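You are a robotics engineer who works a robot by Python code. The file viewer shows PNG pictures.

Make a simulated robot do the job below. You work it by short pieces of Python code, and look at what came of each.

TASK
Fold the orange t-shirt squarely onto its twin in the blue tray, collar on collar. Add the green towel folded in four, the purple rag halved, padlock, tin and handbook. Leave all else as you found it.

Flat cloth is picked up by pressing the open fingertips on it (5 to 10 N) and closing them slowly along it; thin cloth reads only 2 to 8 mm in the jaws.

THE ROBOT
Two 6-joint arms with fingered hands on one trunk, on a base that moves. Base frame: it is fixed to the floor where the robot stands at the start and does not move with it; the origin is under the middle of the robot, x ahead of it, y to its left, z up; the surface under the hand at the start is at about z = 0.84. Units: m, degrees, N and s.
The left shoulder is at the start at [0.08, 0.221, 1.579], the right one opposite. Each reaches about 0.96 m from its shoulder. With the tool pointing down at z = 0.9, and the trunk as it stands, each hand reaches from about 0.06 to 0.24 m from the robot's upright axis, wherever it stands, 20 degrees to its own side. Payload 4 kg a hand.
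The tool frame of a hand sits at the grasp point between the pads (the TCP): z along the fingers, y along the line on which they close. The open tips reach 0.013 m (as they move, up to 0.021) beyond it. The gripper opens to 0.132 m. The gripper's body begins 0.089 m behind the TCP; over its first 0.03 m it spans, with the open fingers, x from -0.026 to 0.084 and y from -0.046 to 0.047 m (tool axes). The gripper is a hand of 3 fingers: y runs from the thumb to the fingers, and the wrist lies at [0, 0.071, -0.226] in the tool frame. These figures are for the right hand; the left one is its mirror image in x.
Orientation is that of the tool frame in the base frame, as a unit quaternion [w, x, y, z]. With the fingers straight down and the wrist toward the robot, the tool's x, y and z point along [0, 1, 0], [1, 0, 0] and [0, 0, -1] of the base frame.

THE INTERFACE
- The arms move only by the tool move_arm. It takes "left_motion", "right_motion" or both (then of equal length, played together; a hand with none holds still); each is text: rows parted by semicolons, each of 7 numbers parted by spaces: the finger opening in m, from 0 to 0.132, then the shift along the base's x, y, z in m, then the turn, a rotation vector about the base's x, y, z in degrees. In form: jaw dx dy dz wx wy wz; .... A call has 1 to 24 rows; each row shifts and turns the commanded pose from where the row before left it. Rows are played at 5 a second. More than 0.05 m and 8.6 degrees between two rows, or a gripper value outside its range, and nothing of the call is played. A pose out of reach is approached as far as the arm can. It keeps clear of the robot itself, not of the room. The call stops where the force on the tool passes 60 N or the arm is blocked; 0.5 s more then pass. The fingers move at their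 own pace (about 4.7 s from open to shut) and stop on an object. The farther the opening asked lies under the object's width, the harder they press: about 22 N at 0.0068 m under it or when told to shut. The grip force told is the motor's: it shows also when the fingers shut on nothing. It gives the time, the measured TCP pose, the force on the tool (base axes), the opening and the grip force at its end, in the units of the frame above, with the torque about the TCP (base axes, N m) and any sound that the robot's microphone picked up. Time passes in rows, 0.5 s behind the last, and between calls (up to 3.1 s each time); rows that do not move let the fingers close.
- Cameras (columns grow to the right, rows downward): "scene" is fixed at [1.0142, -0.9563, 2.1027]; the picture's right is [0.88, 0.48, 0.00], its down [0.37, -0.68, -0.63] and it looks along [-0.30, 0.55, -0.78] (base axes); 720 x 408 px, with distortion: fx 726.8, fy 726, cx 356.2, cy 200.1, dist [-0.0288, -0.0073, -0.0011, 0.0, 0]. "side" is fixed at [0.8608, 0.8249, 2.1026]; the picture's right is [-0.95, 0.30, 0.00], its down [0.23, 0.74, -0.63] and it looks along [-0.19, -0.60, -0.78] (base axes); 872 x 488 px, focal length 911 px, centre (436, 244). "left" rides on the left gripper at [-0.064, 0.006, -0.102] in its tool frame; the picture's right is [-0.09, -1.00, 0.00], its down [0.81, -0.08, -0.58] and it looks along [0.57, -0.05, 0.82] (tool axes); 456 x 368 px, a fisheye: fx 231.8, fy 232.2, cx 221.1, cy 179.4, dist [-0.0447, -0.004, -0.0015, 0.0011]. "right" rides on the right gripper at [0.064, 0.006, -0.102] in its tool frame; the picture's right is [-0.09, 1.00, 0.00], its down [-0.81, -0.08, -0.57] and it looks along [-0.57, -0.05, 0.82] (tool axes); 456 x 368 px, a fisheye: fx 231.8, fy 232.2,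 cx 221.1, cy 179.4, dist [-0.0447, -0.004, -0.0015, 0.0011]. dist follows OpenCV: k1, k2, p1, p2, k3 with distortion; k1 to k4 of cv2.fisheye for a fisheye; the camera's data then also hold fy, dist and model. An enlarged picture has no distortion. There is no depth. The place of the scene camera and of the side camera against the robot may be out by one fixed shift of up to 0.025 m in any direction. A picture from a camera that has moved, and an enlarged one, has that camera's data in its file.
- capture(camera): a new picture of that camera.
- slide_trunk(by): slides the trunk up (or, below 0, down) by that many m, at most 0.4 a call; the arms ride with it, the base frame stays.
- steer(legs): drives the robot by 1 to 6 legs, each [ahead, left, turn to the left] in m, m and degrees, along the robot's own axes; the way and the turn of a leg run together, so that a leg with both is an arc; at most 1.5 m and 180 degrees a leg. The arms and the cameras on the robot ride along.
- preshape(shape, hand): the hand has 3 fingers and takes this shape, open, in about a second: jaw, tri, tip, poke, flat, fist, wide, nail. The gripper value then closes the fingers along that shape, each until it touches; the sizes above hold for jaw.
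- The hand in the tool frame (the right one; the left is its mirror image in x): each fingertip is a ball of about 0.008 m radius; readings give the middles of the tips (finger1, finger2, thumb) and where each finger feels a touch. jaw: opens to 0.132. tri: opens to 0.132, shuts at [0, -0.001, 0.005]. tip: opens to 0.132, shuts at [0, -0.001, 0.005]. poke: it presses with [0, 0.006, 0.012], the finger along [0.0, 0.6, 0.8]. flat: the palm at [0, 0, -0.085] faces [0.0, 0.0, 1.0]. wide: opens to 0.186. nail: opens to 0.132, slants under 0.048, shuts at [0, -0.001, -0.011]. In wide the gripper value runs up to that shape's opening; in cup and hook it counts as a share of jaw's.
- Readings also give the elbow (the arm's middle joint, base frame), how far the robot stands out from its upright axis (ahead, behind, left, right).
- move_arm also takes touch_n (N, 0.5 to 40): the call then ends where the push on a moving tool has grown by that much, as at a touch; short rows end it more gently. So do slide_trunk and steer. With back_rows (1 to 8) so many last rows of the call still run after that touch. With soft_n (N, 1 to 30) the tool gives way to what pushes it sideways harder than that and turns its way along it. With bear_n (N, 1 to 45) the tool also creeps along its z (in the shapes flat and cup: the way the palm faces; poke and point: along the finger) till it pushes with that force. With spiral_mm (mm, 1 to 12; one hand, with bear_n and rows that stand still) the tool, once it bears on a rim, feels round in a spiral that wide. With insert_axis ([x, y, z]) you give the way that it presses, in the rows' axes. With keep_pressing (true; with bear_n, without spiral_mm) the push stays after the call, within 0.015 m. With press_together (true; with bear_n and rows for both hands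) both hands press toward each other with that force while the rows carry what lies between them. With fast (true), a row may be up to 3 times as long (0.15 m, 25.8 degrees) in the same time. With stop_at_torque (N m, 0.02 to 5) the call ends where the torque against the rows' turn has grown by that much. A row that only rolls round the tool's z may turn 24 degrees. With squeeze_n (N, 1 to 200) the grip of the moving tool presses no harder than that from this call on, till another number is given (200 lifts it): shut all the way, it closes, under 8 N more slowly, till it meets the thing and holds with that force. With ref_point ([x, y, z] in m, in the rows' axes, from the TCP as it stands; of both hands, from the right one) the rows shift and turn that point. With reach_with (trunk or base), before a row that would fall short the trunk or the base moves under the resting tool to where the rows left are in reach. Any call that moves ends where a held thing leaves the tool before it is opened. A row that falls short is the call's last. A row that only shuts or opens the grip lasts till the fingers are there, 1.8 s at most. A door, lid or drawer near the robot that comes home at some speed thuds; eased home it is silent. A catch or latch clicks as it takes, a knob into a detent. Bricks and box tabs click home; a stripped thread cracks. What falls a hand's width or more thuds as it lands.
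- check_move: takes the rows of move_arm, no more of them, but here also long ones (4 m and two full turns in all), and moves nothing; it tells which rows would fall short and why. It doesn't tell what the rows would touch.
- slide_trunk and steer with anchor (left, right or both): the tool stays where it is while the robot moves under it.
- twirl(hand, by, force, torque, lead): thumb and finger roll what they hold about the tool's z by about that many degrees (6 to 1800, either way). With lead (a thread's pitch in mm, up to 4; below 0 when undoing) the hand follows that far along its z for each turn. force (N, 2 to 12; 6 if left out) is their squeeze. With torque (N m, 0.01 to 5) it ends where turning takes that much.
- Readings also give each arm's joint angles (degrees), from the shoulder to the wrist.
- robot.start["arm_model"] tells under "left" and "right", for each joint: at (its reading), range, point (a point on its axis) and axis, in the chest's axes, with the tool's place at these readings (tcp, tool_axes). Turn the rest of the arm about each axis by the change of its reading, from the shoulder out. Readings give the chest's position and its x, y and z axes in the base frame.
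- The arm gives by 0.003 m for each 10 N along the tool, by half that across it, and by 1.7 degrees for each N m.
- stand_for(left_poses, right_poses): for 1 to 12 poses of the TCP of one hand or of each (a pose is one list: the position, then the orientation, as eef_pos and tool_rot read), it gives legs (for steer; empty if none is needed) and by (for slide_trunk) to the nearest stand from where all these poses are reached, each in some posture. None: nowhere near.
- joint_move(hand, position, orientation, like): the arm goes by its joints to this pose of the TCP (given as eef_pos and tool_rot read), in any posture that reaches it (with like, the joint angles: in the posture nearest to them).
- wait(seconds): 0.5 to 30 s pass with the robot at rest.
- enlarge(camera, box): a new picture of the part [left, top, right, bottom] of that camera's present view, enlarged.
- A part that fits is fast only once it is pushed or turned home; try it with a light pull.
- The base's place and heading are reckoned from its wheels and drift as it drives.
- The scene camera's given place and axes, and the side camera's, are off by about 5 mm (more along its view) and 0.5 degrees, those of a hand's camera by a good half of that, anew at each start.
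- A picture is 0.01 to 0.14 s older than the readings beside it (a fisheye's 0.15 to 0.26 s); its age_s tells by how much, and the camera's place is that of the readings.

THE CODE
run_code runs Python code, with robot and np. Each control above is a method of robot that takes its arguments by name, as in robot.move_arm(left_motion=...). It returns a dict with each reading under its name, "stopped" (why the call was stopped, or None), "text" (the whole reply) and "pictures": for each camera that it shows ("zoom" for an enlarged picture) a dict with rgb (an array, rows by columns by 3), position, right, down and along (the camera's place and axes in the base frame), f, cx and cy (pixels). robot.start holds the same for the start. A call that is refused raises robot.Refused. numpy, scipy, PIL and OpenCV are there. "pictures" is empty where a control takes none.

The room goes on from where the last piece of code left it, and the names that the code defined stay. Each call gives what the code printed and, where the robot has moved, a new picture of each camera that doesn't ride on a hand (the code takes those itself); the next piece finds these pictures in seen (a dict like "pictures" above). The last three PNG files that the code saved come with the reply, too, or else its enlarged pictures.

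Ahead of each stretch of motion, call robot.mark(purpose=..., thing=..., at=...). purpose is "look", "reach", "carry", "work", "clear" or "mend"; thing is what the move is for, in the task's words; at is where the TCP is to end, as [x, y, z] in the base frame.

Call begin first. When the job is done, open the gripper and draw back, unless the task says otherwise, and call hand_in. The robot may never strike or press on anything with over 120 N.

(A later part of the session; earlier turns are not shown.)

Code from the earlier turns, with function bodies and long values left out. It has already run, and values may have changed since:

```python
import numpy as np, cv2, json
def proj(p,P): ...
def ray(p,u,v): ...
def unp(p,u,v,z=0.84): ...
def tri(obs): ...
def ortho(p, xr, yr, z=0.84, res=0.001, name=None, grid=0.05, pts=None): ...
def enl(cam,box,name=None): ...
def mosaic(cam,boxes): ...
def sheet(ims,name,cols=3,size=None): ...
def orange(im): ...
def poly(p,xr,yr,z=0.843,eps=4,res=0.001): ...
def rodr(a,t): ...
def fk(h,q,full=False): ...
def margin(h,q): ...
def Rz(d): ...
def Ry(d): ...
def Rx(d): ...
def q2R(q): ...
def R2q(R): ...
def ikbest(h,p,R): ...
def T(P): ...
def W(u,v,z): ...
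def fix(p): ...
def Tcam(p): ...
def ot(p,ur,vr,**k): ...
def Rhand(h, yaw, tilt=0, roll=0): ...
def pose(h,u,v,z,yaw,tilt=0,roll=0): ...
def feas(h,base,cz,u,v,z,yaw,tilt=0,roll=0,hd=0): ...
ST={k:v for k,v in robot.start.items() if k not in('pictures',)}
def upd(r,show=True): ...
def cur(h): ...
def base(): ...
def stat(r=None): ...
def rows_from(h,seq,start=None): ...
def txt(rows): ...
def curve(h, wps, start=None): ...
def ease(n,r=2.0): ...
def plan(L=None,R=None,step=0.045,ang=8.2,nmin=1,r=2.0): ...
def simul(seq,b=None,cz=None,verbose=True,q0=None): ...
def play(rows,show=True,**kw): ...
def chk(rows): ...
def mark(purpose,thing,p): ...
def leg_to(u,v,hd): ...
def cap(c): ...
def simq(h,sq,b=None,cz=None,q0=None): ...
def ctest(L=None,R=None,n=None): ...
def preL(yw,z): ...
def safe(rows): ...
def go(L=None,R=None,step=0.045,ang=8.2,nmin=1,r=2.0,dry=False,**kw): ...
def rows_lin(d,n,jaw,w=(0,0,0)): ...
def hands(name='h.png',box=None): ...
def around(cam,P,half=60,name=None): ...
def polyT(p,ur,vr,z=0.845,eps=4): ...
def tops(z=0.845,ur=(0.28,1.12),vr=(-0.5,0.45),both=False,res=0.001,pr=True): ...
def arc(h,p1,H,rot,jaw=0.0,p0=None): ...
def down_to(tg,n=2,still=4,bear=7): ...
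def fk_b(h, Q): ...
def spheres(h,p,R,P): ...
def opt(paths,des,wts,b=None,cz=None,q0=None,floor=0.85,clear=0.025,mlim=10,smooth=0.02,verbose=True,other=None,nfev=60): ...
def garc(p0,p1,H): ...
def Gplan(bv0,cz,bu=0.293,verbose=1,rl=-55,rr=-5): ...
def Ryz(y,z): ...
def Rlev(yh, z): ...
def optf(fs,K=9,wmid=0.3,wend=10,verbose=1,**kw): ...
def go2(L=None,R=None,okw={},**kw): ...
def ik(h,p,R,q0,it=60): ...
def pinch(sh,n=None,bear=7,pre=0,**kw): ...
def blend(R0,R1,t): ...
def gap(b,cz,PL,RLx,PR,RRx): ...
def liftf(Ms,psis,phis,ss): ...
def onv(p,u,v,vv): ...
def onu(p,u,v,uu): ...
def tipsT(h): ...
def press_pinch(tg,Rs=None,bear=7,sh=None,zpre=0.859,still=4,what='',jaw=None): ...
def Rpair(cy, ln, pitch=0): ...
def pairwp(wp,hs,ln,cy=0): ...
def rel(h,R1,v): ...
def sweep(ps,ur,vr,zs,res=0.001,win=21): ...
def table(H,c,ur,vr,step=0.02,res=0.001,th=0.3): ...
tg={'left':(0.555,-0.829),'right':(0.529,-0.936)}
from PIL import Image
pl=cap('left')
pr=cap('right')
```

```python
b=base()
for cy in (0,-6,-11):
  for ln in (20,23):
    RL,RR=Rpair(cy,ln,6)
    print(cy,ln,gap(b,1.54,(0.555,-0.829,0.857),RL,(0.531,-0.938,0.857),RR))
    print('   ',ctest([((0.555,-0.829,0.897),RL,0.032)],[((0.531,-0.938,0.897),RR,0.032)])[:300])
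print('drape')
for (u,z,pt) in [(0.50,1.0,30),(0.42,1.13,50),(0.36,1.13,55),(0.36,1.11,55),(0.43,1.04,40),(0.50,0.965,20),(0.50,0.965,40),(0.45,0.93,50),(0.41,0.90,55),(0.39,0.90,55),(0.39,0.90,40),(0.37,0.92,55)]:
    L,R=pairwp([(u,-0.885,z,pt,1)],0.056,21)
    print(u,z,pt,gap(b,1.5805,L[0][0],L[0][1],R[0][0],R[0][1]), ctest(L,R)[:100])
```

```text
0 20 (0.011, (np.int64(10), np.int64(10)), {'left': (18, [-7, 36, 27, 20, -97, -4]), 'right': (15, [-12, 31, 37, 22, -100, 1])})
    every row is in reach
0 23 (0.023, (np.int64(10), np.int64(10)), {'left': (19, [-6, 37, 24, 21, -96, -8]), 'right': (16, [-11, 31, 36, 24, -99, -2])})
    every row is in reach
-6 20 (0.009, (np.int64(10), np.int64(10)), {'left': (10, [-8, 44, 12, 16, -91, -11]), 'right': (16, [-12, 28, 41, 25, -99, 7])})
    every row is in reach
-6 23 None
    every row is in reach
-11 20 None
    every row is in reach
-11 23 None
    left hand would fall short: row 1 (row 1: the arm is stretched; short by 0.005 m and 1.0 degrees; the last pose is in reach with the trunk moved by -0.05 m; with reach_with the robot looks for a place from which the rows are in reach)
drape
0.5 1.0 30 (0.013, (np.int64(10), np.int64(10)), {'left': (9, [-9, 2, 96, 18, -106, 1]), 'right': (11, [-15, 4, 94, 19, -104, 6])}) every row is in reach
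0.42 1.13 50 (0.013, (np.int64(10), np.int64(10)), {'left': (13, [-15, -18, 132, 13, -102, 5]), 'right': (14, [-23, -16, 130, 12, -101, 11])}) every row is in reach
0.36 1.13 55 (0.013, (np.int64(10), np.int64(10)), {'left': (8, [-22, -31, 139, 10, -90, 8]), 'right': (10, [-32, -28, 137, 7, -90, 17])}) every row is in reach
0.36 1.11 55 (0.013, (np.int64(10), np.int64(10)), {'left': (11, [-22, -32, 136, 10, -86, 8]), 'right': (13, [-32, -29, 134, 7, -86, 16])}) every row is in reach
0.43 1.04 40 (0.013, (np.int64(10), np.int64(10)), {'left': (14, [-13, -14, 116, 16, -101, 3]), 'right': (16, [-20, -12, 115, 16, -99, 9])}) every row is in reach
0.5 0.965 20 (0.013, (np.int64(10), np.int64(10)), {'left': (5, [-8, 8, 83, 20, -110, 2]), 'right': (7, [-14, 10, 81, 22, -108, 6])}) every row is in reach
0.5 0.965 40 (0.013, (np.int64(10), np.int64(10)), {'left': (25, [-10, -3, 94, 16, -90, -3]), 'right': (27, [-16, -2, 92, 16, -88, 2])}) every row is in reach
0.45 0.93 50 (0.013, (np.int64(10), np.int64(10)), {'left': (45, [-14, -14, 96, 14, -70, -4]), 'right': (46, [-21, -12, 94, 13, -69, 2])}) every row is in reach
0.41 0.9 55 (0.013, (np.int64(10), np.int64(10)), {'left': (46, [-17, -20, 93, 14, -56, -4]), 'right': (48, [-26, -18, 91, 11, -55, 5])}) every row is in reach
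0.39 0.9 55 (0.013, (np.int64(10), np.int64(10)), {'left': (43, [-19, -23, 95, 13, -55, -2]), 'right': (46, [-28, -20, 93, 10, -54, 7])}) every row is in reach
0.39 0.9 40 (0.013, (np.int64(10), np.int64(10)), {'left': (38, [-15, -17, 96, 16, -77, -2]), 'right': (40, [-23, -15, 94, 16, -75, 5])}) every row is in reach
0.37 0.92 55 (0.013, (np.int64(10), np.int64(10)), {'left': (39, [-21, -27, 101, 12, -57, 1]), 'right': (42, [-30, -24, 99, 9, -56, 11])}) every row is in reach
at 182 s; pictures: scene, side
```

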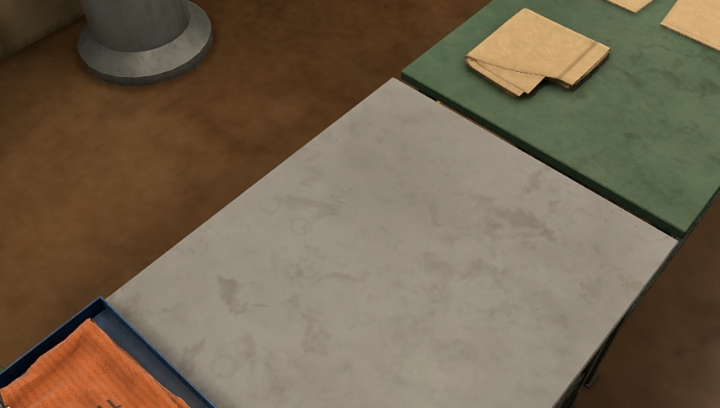

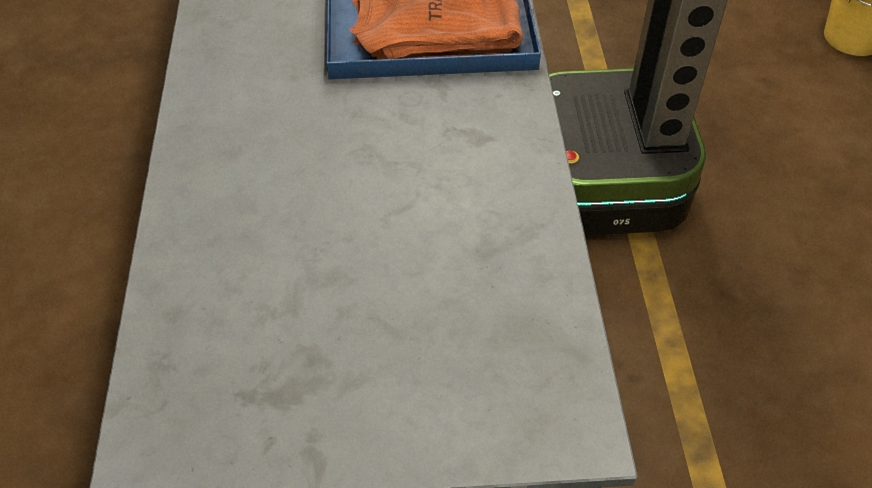

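```python
RL,RR=Rpair(0,20.5,6)
mark('mend','green towel',(0.555,-0.829,0.90))
go([((0.506,-0.820,0.897),RL,0.032),((0.555,-0.829,0.90),RL,0.032)],[((0.503,-0.935,0.896),RR,0.032),((0.530,-0.937,0.90),RR,0.032)],step=0.025)
pl=cap('left'); pr=cap('right')
a=ot(pl,(0.36,0.64),(-1.02,-0.74),z=0.854,res=0.0005,name='a.png',grid=0.02)
b=ot(pr,(0.36,0.64),(-1.02,-0.74),z=0.854,res=0.0005,name='b.png',grid=0.02)
Image.fromarray(np.hstack([pl['rgb'],pr['rgb']])).resize((1824,736),Image.LANCZOS).save('both.png')
```

```text
sim left: n=5 margin 9 err 0.0001 maxstep 9 end [ -7  36  28  20 -98  -4]
  sim right: n=5 margin 12 err 0.0001 maxstep 5 end [ -12   30   38   23 -100    1]
L [ 0.5554 -0.8293  0.8996] y [ 0.99 -0.    0.11] z [ 0.1  -0.35 -0.93] w 0.0319 g 0.0 F [-1.  -0.9 -0.2] q [  -7   33   35   20 -100   -4]
R [ 0.5307 -0.9366  0.8994] y [ 0.99 -0.    0.11] z [ 0.1   0.35 -0.93] w 0.0319 g 0.1 F [-0.3  0.5 -0.5] q [ -12   27   44   23 -102    2]
base [-0.012 -0.902 -0.45 ] chest z 1.5805 t 183.3
at 183 s; pictures: scene, side, a.png, b.png, both.png
```

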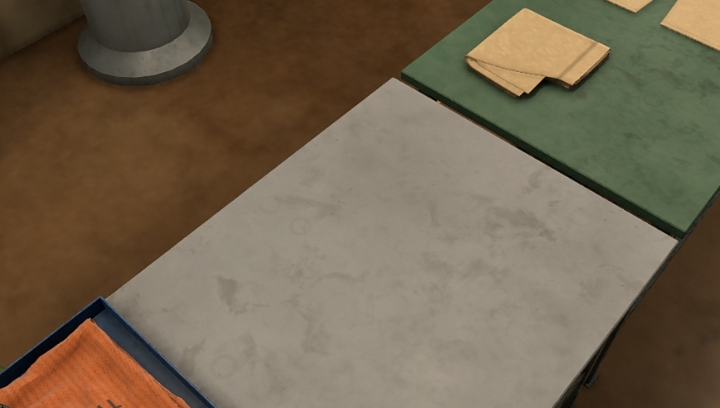

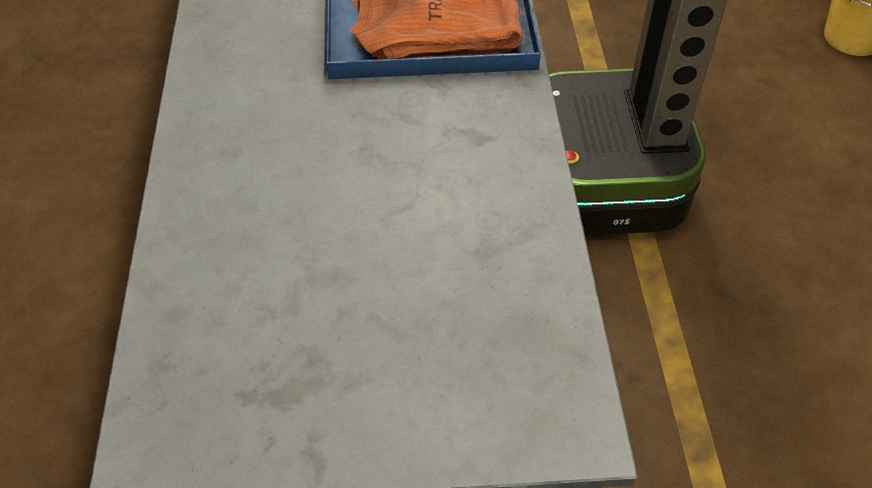

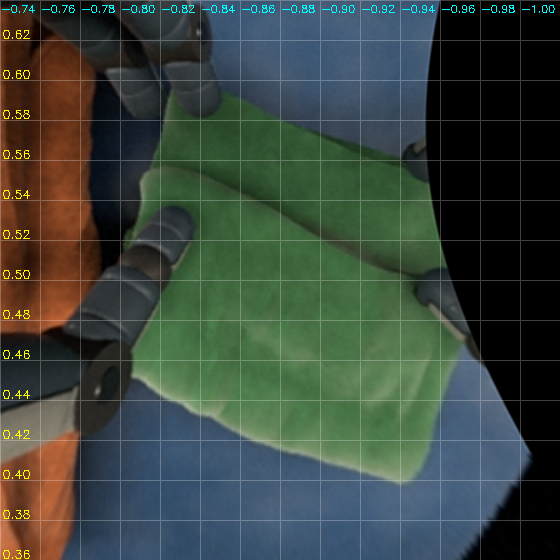

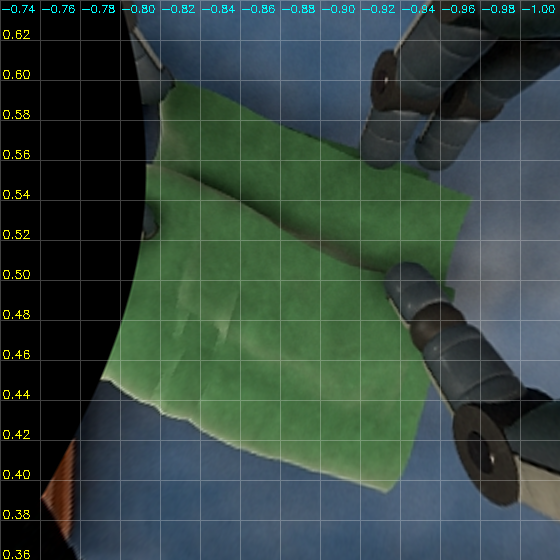

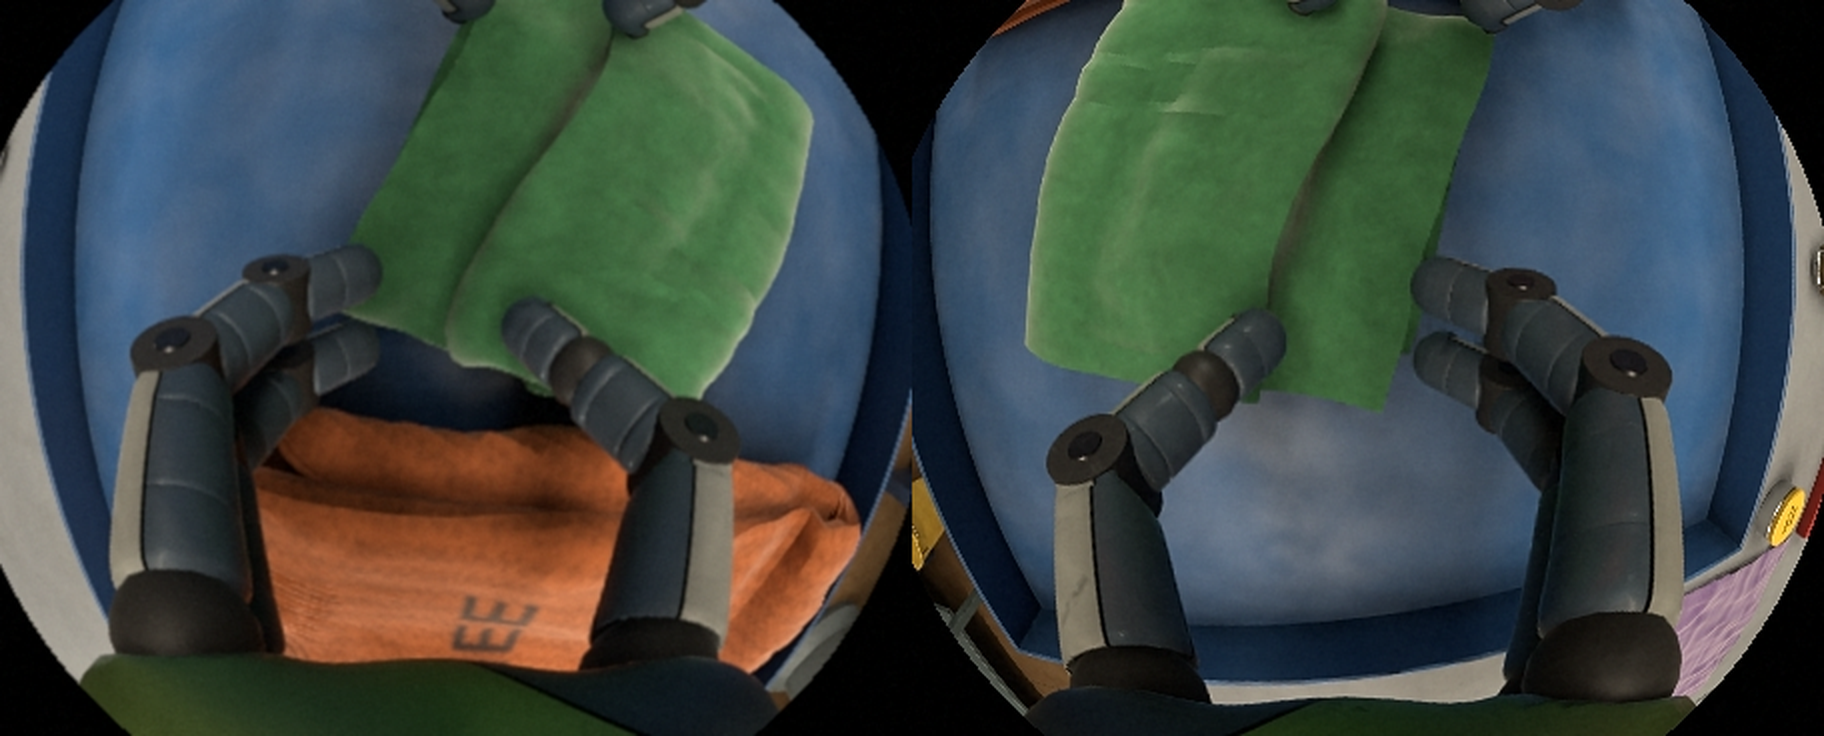

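```python
zl=enl('left',(120,0,440,240),'zl.png'); zr=enl('right',(30,0,350,240),'zr.png')
print(zl['rgb'].shape, {k:v for k,v in zl.items() if k!='rgb'})
```

```text
(456, 456, 3) {'position': array([ 0.3352, -0.9569,  1.0168]), 'right': array([-0.986 ,  0.1503, -0.0722]), 'down': array([0.1292, 0.9622, 0.2397]), 'along': array([ 0.1055,  0.227 , -0.9682]), 'f': 163.0, 'cx': 106.3, 'cy': 349.3, 'age_s': 0.236}
at 183 s; pictures: zl.png, zr.png
```

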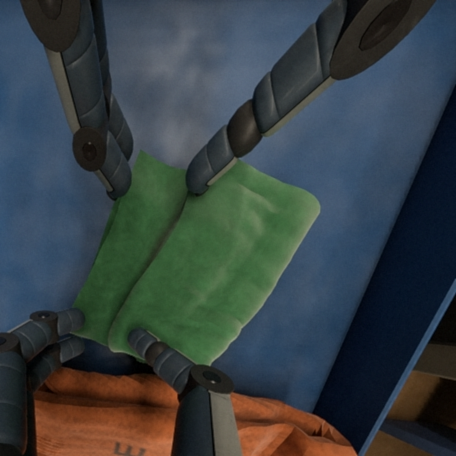

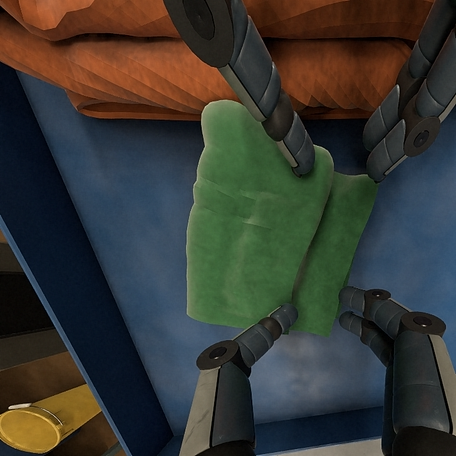

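```python
zl=enl('left',(150,0,410,210)); zr=enl('right',(50,0,310,215))
sheet([cv2.resize(zl['rgb'],None,fx=2,fy=2,interpolation=cv2.INTER_CUBIC),cv2.resize(zr['rgb'],None,fx=2,fy=2,interpolation=cv2.INTER_CUBIC)],'z.png',cols=2)
ur=(0.38,0.62); vr=(-1.0,-0.76)
H,c=sweep([zl,zr],ur,vr,np.arange(0.842,0.905,0.002))
table(H,c,ur,vr,step=0.015,th=0.25)
a=ot(zl,ur,vr,z=0.852,res=0.0004,name='a.png',grid=0.02)
b=ot(zr,ur,vr,z=0.852,res=0.0004,name='b.png',grid=0.02)
print({k:v for k,v in ST.items() if 'tip' in k or 'touch' in k})
```

```text
77   78   80   81   83   84   86   87   89   90   92   93   95   96   98   99
 0.613    .    2    2    .    .    .    2    6    2   22   36   36   36   16   50   52
 0.598    2    2    .    .    .    .   38   22   18   42   44   46   46   18   56   56
 0.583   56   56   64   64   18   22   62   60   42   10    .   30   20   20    .    .
 0.568   44   56   24   30   16   26   20   20   52   52   20    2   26   62    .    .
 0.552   54   56   44   36   32    .   54   54   64   56   10    2    .   52   56   24
 0.537   56   56   48    .   42   52   58   64   64   48   14   16   18   14    8   18
 0.522   58   58   58   58    .   50   48   64   64   64   52   14   10    6    4    2
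 0.507   62   64   62   26    .   48   48   54   16   64   52   50   60   64    .   64
 0.492   62   62   12   28    .   48   48   64   64   18   12    .    .    .    .   62
 0.477    .    .    .    .    .   50   46   48   58   60   32    .    .    .    .    .
 0.462    .    .    .    .    .    2    .    .   52   58   30   34    .    .    .    2
 0.447   40   44    .    .    .    .    2    .    .   34   32   32    .    .    .    .
 0.432   36   40   24   32   52    .    .    .   16    .   28   30    2   42    .    .
 0.417   34   40   20   28   48   64   42   48    .    .    .    2    2   40    .    .
 0.402   36   16   16    4   52   52   38   42    .    .    .    .   24   40    .   42
 0.387   14   16    8   10   48   24   46   36   36   46   30   26   20   24   28   38
{'left_fingertips': [[-0.0117, 0.0244, 0.0047], [0.0118, 0.0246, 0.006], [0.0, -0.0251, 0.0039]], 'right_fingertips': [[0.0123, 0.0241, 0.0049], [-0.0122, 0.0237, 0.0058], [0.0003, -0.0257, 0.0041]]}
at 183 s; pictures: z.png, a.png, b.png
```

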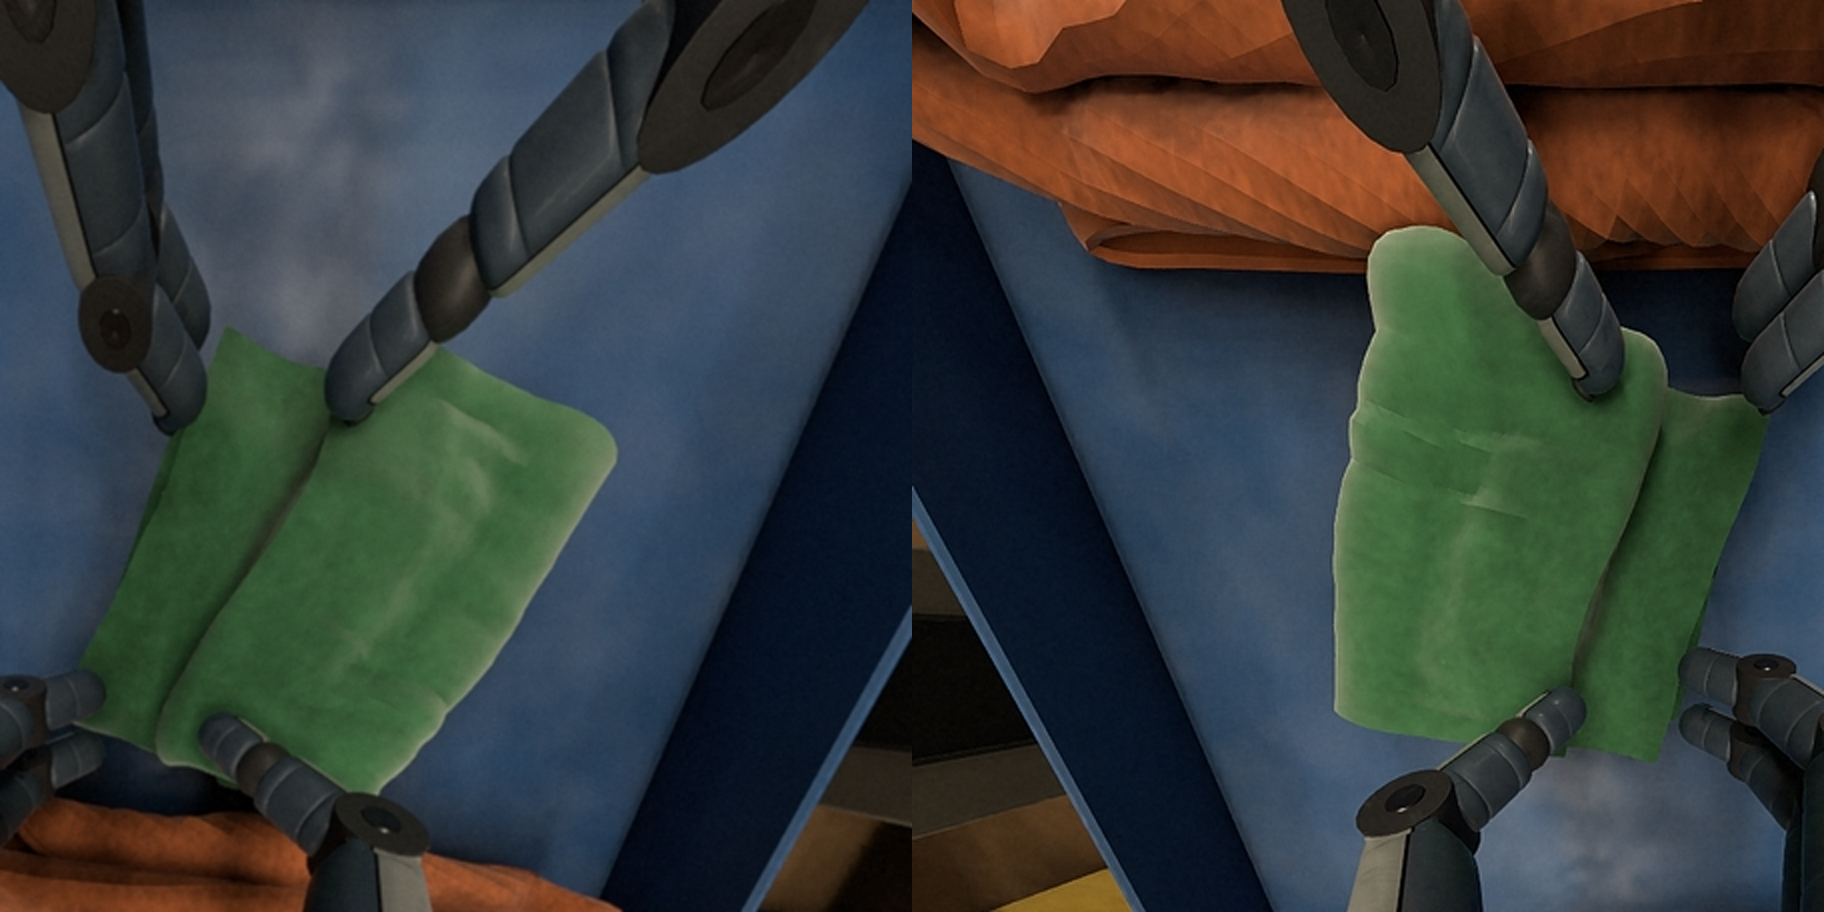

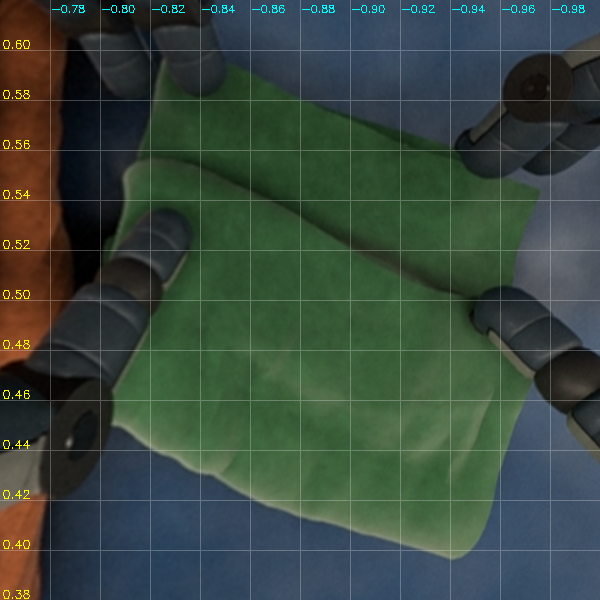

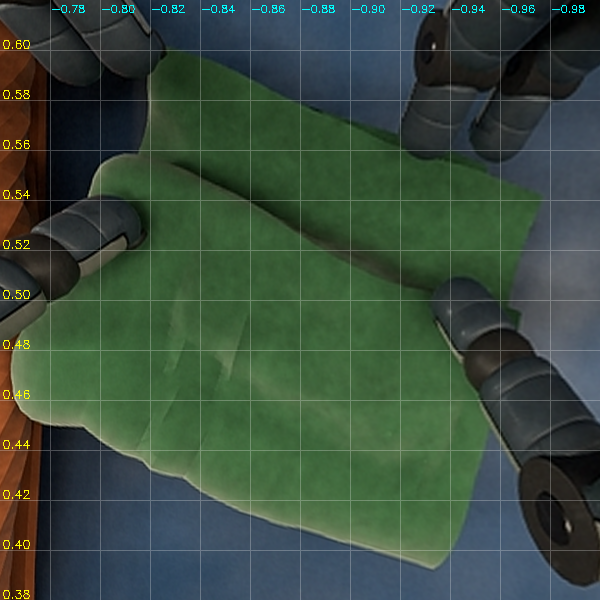

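```python
b=base()
PLt=np.array([0.580,-0.843,0.857]); PRt=np.array([0.540,-0.949,0.857])
for bu,hd in((-0.012,-0.45),(0.03,-0.45),(0.04,-0.45),(0.03,-8)):
  for cz in (1.58,1.54,1.50,1.47):
    for cy in (-5,-12,-18):
        RL,RR=Rpair(cy,20.5,6)
        g=gap((bu,b[1],hd),cz,PLt,RL,PRt,RR)
        if g: print(bu,hd,cz,cy,g[0],g[2])
print(robot.start['arm_model']['left'][0] if isinstance(robot.start['arm_model']['left'],list) else robot.start['arm_model']['left'])
```

```text
-0.012 -0.45 1.5 -5 0.016 {'left': (15, [-8, 42, 24, 18, -100, -7]), 'right': (7, [-10, 26, 52, 25, -108, 8])}
-0.012 -0.45 1.47 -5 0.016 {'left': (5, [-8, 36, 40, 19, -110, -4]), 'right': (2, [-10, 25, 60, 26, -113, 11])}
-0.012 -0.45 1.47 -12 0.013 {'left': (5, [-9, 40, 34, 15, -110, -11]), 'right': (4, [-10, 22, 63, 29, -111, 18])}
-0.012 -0.45 1.47 -18 0.012 {'left': (7, [-9, 43, 28, 11, -108, -17]), 'right': (6, [-10, 21, 66, 32, -109, 24])}
0.03 -0.45 1.54 -5 0.016 {'left': (15, [-9, 33, 32, 18, -100, -6]), 'right': (11, [-11, 20, 54, 25, -104, 7])}
0.03 -0.45 1.54 -12 0.013 {'left': (17, [-10, 38, 24, 15, -98, -13]), 'right': (13, [-11, 18, 57, 28, -102, 13])}
0.03 -0.45 1.54 -18 0.011 {'left': (10, [-10, 44, 12, 11, -93, -19]), 'right': (15, [-11, 16, 60, 31, -100, 19])}
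0.03 -0.45 1.5 -5 0.016 {'left': (4, [-9, 28, 49, 19, -111, -3]), 'right': (4, [-11, 18, 65, 26, -111, 11])}
0.03 -0.45 1.5 -12 0.013 {'left': (4, [-10, 31, 45, 15, -111, -10]), 'right': (6, [-11, 16, 68, 29, -109, 17])}
0.03 -0.45 1.5 -18 0.012 {'left': (4, [-10, 33, 41, 12, -111, -15]), 'right': (8, [-11, 14, 70, 32, -107, 23])}
0.04 -0.45 1.54 -5 0.016 {'left': (13, [-9, 30, 38, 19, -102, -5]), 'right': (10, [-11, 18, 57, 25, -105, 8])}
0.04 -0.45 1.54 -12 0.013 {'left': (13, [-10, 33, 32, 15, -102, -12]), 'right': (12, [-11, 16, 60, 29, -103, 14])}
0.04 -0.45 1.54 -18 0.012 {'left': (15, [-10, 37, 26, 11, -100, -17]), 'right': (14, [-11, 14, 63, 31, -101, 20])}
0.04 -0.45 1.5 -5 0.016 {'left': (3, [-9, 26, 53, 20, -112, -2]), 'right': (3, [-11, 16, 67, 27, -112, 11])}
0.04 -0.45 1.5 -12 0.013 {'left': (2, [-10, 28, 49, 16, -113, -9]), 'right': (5, [-11, 14, 70, 30, -110, 18])}
0.04 -0.45 1.5 -18 0.012 {'left': (2, [-10, 30, 46, 12, -113, -15]), 'right': (8, [-11, 12, 72, 32, -107, 24])}
0.03 -8 1.58 -12 0.013 {'left': (10, [-1, 40, 12, 14, -88, -16]), 'right': (24, [-19, 32, 26, 28, -87, 6])}
0.03 -8 1.54 -5 0.016 {'left': (9, [-1, 25, 47, 18, -106, -5]), 'right': (15, [-19, 28, 42, 25, -100, 5])}
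0.03 -8 1.54 -12 0.013 {'left': (9, [-1, 27, 43, 15, -106, -12]), 'right': (16, [-19, 25, 47, 28, -99, 12])}
0.03 -8 1.54 -18 0.012 {'left': (9, [-2, 29, 39, 11, -106, -17]), 'right': (18, [-19, 23, 51, 31, -97, 18])}
0.03 -8 1.5 -5 0.016 {'left': (0, [-1, 22, 59, 19, -114, -2]), 'right': (6, [-19, 24, 55, 26, -109, 10])}
{'at': [0.0, 45.97, 0.0, 18.66, -0.01, -104.49, 0.0], 'range': [[-107.0, 107.0], [-66.0, 124.0], [0.0, 0.0], [2.0, 147.0], [-164.0, 164.0], [-115.0, 115.0], [-172.0, 172.0]], 'point': [[0.0742, 0.2217, 0.1039], [0.0745, 0.2217, 0.0003], [0.1557, 0.2216, -0.0776], [0.3713, 0.2216, -0.2321], [0.4542, 0.2215, -0.313], [0.6647, 0.2215, -0.4119], [0.62, 0.2214, -0.4658]], 'axis': [[-0.0035, 0.0005, 1.0], [0.0, -1.0, 0.0005], [0.0, 0.0, 0.0], [0.0, -1.0, 0.0005], [-0.905, 0.0002, 0.4255], [-0.0001, -1.0, 0.0004], [0.6384, 0.0003, 0.7697]], 'slides': [False, False, False, False, False, False, False], 'tcp': [0.5953, 0.2214, -0.6379], 'tool_axes': [[0.0, 1.0, -0.0004], [1.0, 0.0, 0.0057], [0.0057, -0.0004, -1.0]]}
at 183 s; pictures: none, as the robot has not moved
```

```python
b=base()
for cz in (1.52,1.51,1.50):
  for cy in (-6,-10,-14):
    RL,RR=Rpair(cy,20.5,2); g=gap(b,cz,PLt,RL,PRt,RR)
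    print(cz,cy,g and (g[0],g[2]))
RL=Rpair(-8,20.5,2)[0]; RR=Rpair(-14,20.5,2)[1]
print(gap(b,1.505,PLt,RL,PRt,RR))
pL,rL=cur('left'); pR,rR=cur('right')
Lw=[(pL+[0,0,0.025],rL,0.030),((0.580,-0.843,0.932),RL,0.029)]
Rw=[(pR+[0,0,0.02],rR,0.030),((0.540,-0.949,0.932),RR,0.029)]
go(Lw,Rw,step=0.02,dry=True)
```

```text
1.52 -6 None
1.52 -10 None
1.52 -14 None
1.51 -6 None
1.51 -10 None
1.51 -14 None
1.5 -6 None
1.5 -10 None
1.5 -14 None
None
  sim left: n=4 margin 9 err 0.0136 maxstep 25 end [ -9  48  12  16 -98 -10]
  sim right: n=4 margin 9 err 0.0000 maxstep 6 end [  -9   27   49   31 -106   16]
left hand would fall short: row 4 (row 4: the arm is stretched; short by 0.008 m and 1.0 degrees; the last pose is in reach with the trunk moved by -0.05 m; with reach_with the robot looks for a place from which the rows are in reach)
left fingertips at the last pose, as now bent (base frame): [[0.386, -0.975, 0.932], [0.394, -0.954, 0.923], [0.345, -0.946, 0.928]]
right fingertips at the last pose, as now bent (base frame): [[0.331, -1.048, 0.932], [0.321, -1.068, 0.923], [0.282, -1.035, 0.927]]
Traceback (most recent call last):
  File "code90", line 11, in <module>
    go(Lw,Rw,step=0.02,dry=True)
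    ~~^^^^^^^^^^^^^^^^^^^^^^^^^^
  File "code19", line 19, in go
    if not safe(rows): raise RuntimeError('not reachable')
                       ^^^^^^^^^^^^^^^^^^^^^^^^^^^^^^^^^^^
RuntimeError: not reachable
at 183 s; pictures: scene, side
```

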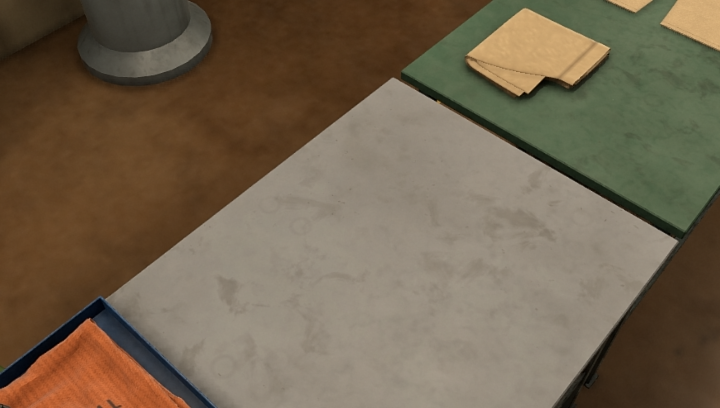

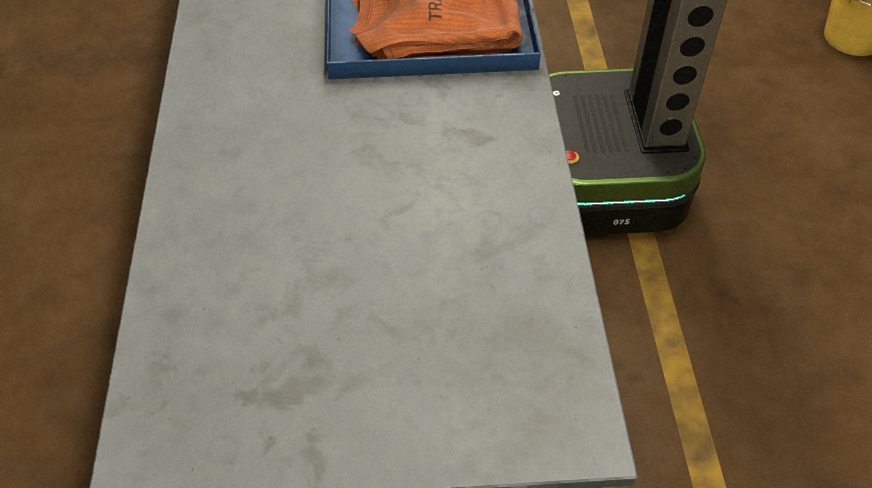

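```python
b=base(); bn=(0.043,b[1],b[2])
for cz in (1.56,1.55,1.54,1.53,1.52):
  for cyl,cyr in ((-8,-14),(-14,-18)):
    RL=Rpair(cyl,20.5,2)[0]; RR=Rpair(cyr,20.5,2)[1]; g=gap(bn,cz,PLt,RL,PRt,RR)
    print(cz,cyl,g and (g[0],g[2]))
for cz in (1.5805,1.54):
  print(cz)
  for (u,z,pt) in [(0.55,1.0,30),(0.55,1.14,50),(0.55,1.14,55),(0.38,1.13,55),(0.45,1.05,45),(0.37,0.985,45),(0.37,0.985,35),(0.44,0.95,30),(0.50,0.90,15),(0.50,0.87,8)]:
    L,R=pairwp([(u,-0.885,z,pt,1)],0.0565,20.5); g=gap(bn,cz,L[0][0],L[0][1],R[0][0],R[0][1])
    print(u,z,pt,g and (g[0],g[2]))
```

```text
1.56 -8 None
1.56 -14 None
1.55 -8 None
1.55 -14 None
1.54 -8 (0.014, {'left': (15, [-9, 38, 24, 17, -100, -9]), 'right': (11, [-10, 18, 57, 31, -104, 16])})
1.54 -14 None
1.53 -8 (0.014, {'left': (10, [-9, 35, 31, 17, -105, -7]), 'right': (9, [-10, 17, 60, 31, -106, 17])})
1.53 -14 (0.012, {'left': (12, [-10, 38, 24, 14, -103, -13]), 'right': (10, [-10, 16, 62, 33, -105, 21])})
1.52 -8 (0.014, {'left': (7, [-9, 33, 37, 18, -108, -6]), 'right': (7, [-10, 17, 62, 31, -108, 18])})
1.52 -14 (0.012, {'left': (8, [-10, 36, 31, 14, -107, -12]), 'right': (9, [-10, 15, 64, 33, -106, 22])})
1.5805
0.55 1.0 30 (0.011, {'left': (9, [-10, 1, 97, 18, -106, 2]), 'right': (10, [-15, 3, 95, 19, -105, 7])})
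0.55 1.14 50 (0.011, {'left': (9, [-12, -6, 123, 14, -106, 3]), 'right': (10, [-18, -4, 122, 13, -105, 8])})
0.55 1.14 55 (0.011, {'left': (16, [-13, -9, 124, 12, -99, 1]), 'right': (17, [-19, -7, 123, 11, -98, 7])})
0.38 1.13 55 (0.011, {'left': (5, [-28, -37, 142, 8, -86, 14]), 'right': (7, [-38, -33, 140, 5, -87, 23])})
0.45 1.05 45 (0.011, {'left': (21, [-16, -22, 123, 14, -94, 5]), 'right': (22, [-24, -19, 121, 13, -93, 11])})
0.37 0.985 45 (0.011, {'left': (28, [-24, -33, 119, 13, -77, 9]), 'right': (29, [-34, -30, 118, 12, -76, 18])})
0.37 0.985 35 (0.011, {'left': (23, [-20, -28, 119, 17, -92, 8]), 'right': (25, [-29, -26, 117, 17, -90, 16])})
0.44 0.95 30 (0.011, {'left': (18, [-14, -15, 104, 18, -97, 3]), 'right': (20, [-21, -13, 102, 19, -95, 9])})
0.5 0.9 15 (0.011, {'left': (10, [-9, 4, 77, 21, -105, 1]), 'right': (12, [-15, 6, 75, 22, -103, 5])})
0.5 0.87 8 (0.011, {'left': (11, [-9, 11, 63, 21, -104, 0]), 'right': (13, [-14, 13, 60, 23, -102, 4])})
1.54
0.55 1.0 30 (0.011, {'left': (2, [-10, 2, 103, 19, -113, 4]), 'right': (4, [-15, 4, 101, 19, -111, 9])})
0.55 1.14 50 (0.011, {'left': (2, [-12, -3, 128, 15, -113, 5]), 'right': (3, [-18, -1, 126, 13, -112, 10])})
0.55 1.14 55 (0.011, {'left': (8, [-13, -6, 129, 13, -107, 3]), 'right': (9, [-19, -4, 127, 11, -106, 8])})
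0.38 1.13 55 None
0.45 1.05 45 (0.011, {'left': (14, [-16, -21, 129, 14, -101, 6]), 'right': (15, [-24, -18, 127, 13, -100, 13])})
0.37 0.985 45 (0.011, {'left': (21, [-24, -34, 126, 13, -83, 10]), 'right': (22, [-34, -31, 125, 11, -83, 19])})
0.37 0.985 35 (0.011, {'left': (17, [-20, -29, 126, 17, -98, 10]), 'right': (18, [-29, -26, 124, 17, -97, 18])})
0.44 0.95 30 (0.011, {'left': (12, [-14, -15, 111, 18, -103, 5]), 'right': (13, [-21, -13, 109, 19, -102, 11])})
0.5 0.9 15 (0.011, {'left': (4, [-9, 3, 85, 21, -111, 4]), 'right': (6, [-15, 5, 83, 23, -109, 8])})
0.5 0.87 8 (0.011, {'left': (3, [-9, 8, 73, 22, -112, 3]), 'right': (6, [-14, 10, 71, 24, -109, 7])})
at 183 s; pictures: none, as the robot has not moved
```

```python
RL=Rpair(-10,20.5,2)[0]; RR=Rpair(-15,20.5,2)[1]
pL,rL=cur('left'); pR,rR=cur('right')
mark('mend','green towel',(0.580,-0.843,0.92))
Lw=[(pL+[-0.002,0,0.018],rL,0.029),((0.580-0.055,-0.843,0.92),RL,0.029)]
Rw=[(pR+[-0.002,0,0.012],rR,0.029),((0.540-0.055,-0.949,0.92),RR,0.029)]
go(Lw,Rw,step=0.02,dry=True)
```

```text
sim left: n=5 margin 6 err 0.0001 maxstep 4 end [ -10   33   37   17 -109   -8]
  sim right: n=5 margin 7 err 0.0000 maxstep 7 end [ -10   16   64   32 -108   19]
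at 183 s; pictures: scene, side
```

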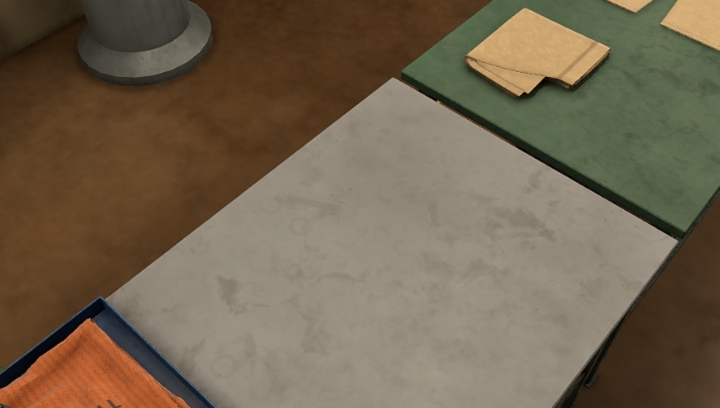

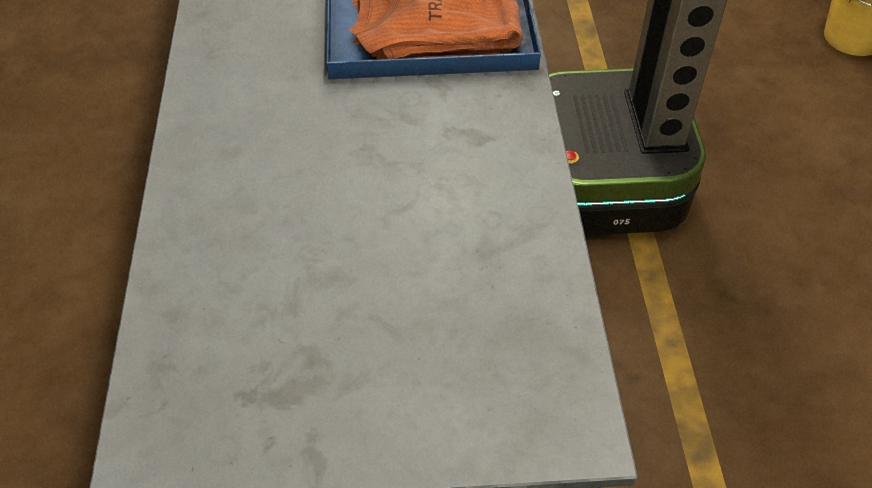

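```python
mark('mend','green towel',(0.580,-0.843,0.925))
Lw=[(pL+[-0.002,0,0.02],rL,0.029),((0.580-0.053,-0.843,0.925),RL,0.029)]
Rw=[(pR+[-0.002,0,0.014],rR,0.029),((0.540-0.053,-0.949,0.925),RR,0.029)]
go(Lw,Rw,step=0.02,show=False)
upd(robot.steer(legs=[[0.055,0,0]]))
zl=enl('left',(150,0,410,210)); zr=enl('right',(50,0,310,215))
sheet([cv2.resize(zl['rgb'],None,fx=2,fy=2,interpolation=cv2.INTER_CUBIC),cv2.resize(zr['rgb'],None,fx=2,fy=2,interpolation=cv2.INTER_CUBIC)],'z.png',cols=2)
ur=(0.38,0.63); vr=(-1.01,-0.76)
a=ot(zl,ur,vr,z=0.852,res=0.0004,name='a.png',grid=0.02)
b=ot(zr,ur,vr,z=0.852,res=0.0004,name='b.png',grid=0.02)
```

```text
sim left: n=5 margin 5 err 0.0001 maxstep 5 end [ -10   33   38   17 -110   -8]
  sim right: n=5 margin 6 err 0.0000 maxstep 7 end [ -10   16   64   32 -109   20]
L [ 0.58   -0.8424  0.9261] y [ 0.99 -0.17  0.03] z [-0.03 -0.35 -0.94] w 0.0285 g 0.0 F [-0.5 -0.2 -0.4] q [ -10   30   42   17 -112   -6]
R [ 0.5392 -0.9487  0.9261] y [ 0.97 -0.25  0.04] z [ 0.12  0.33 -0.93] w 0.0276 g 0.0 F [-0.2  0.7 -0.3] q [ -10   14   68   32 -110   20]
base [ 0.045 -0.902  0.05 ] chest z 1.5805 t 186.6
at 187 s; pictures: scene, side, z.png, a.png, b.png
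```

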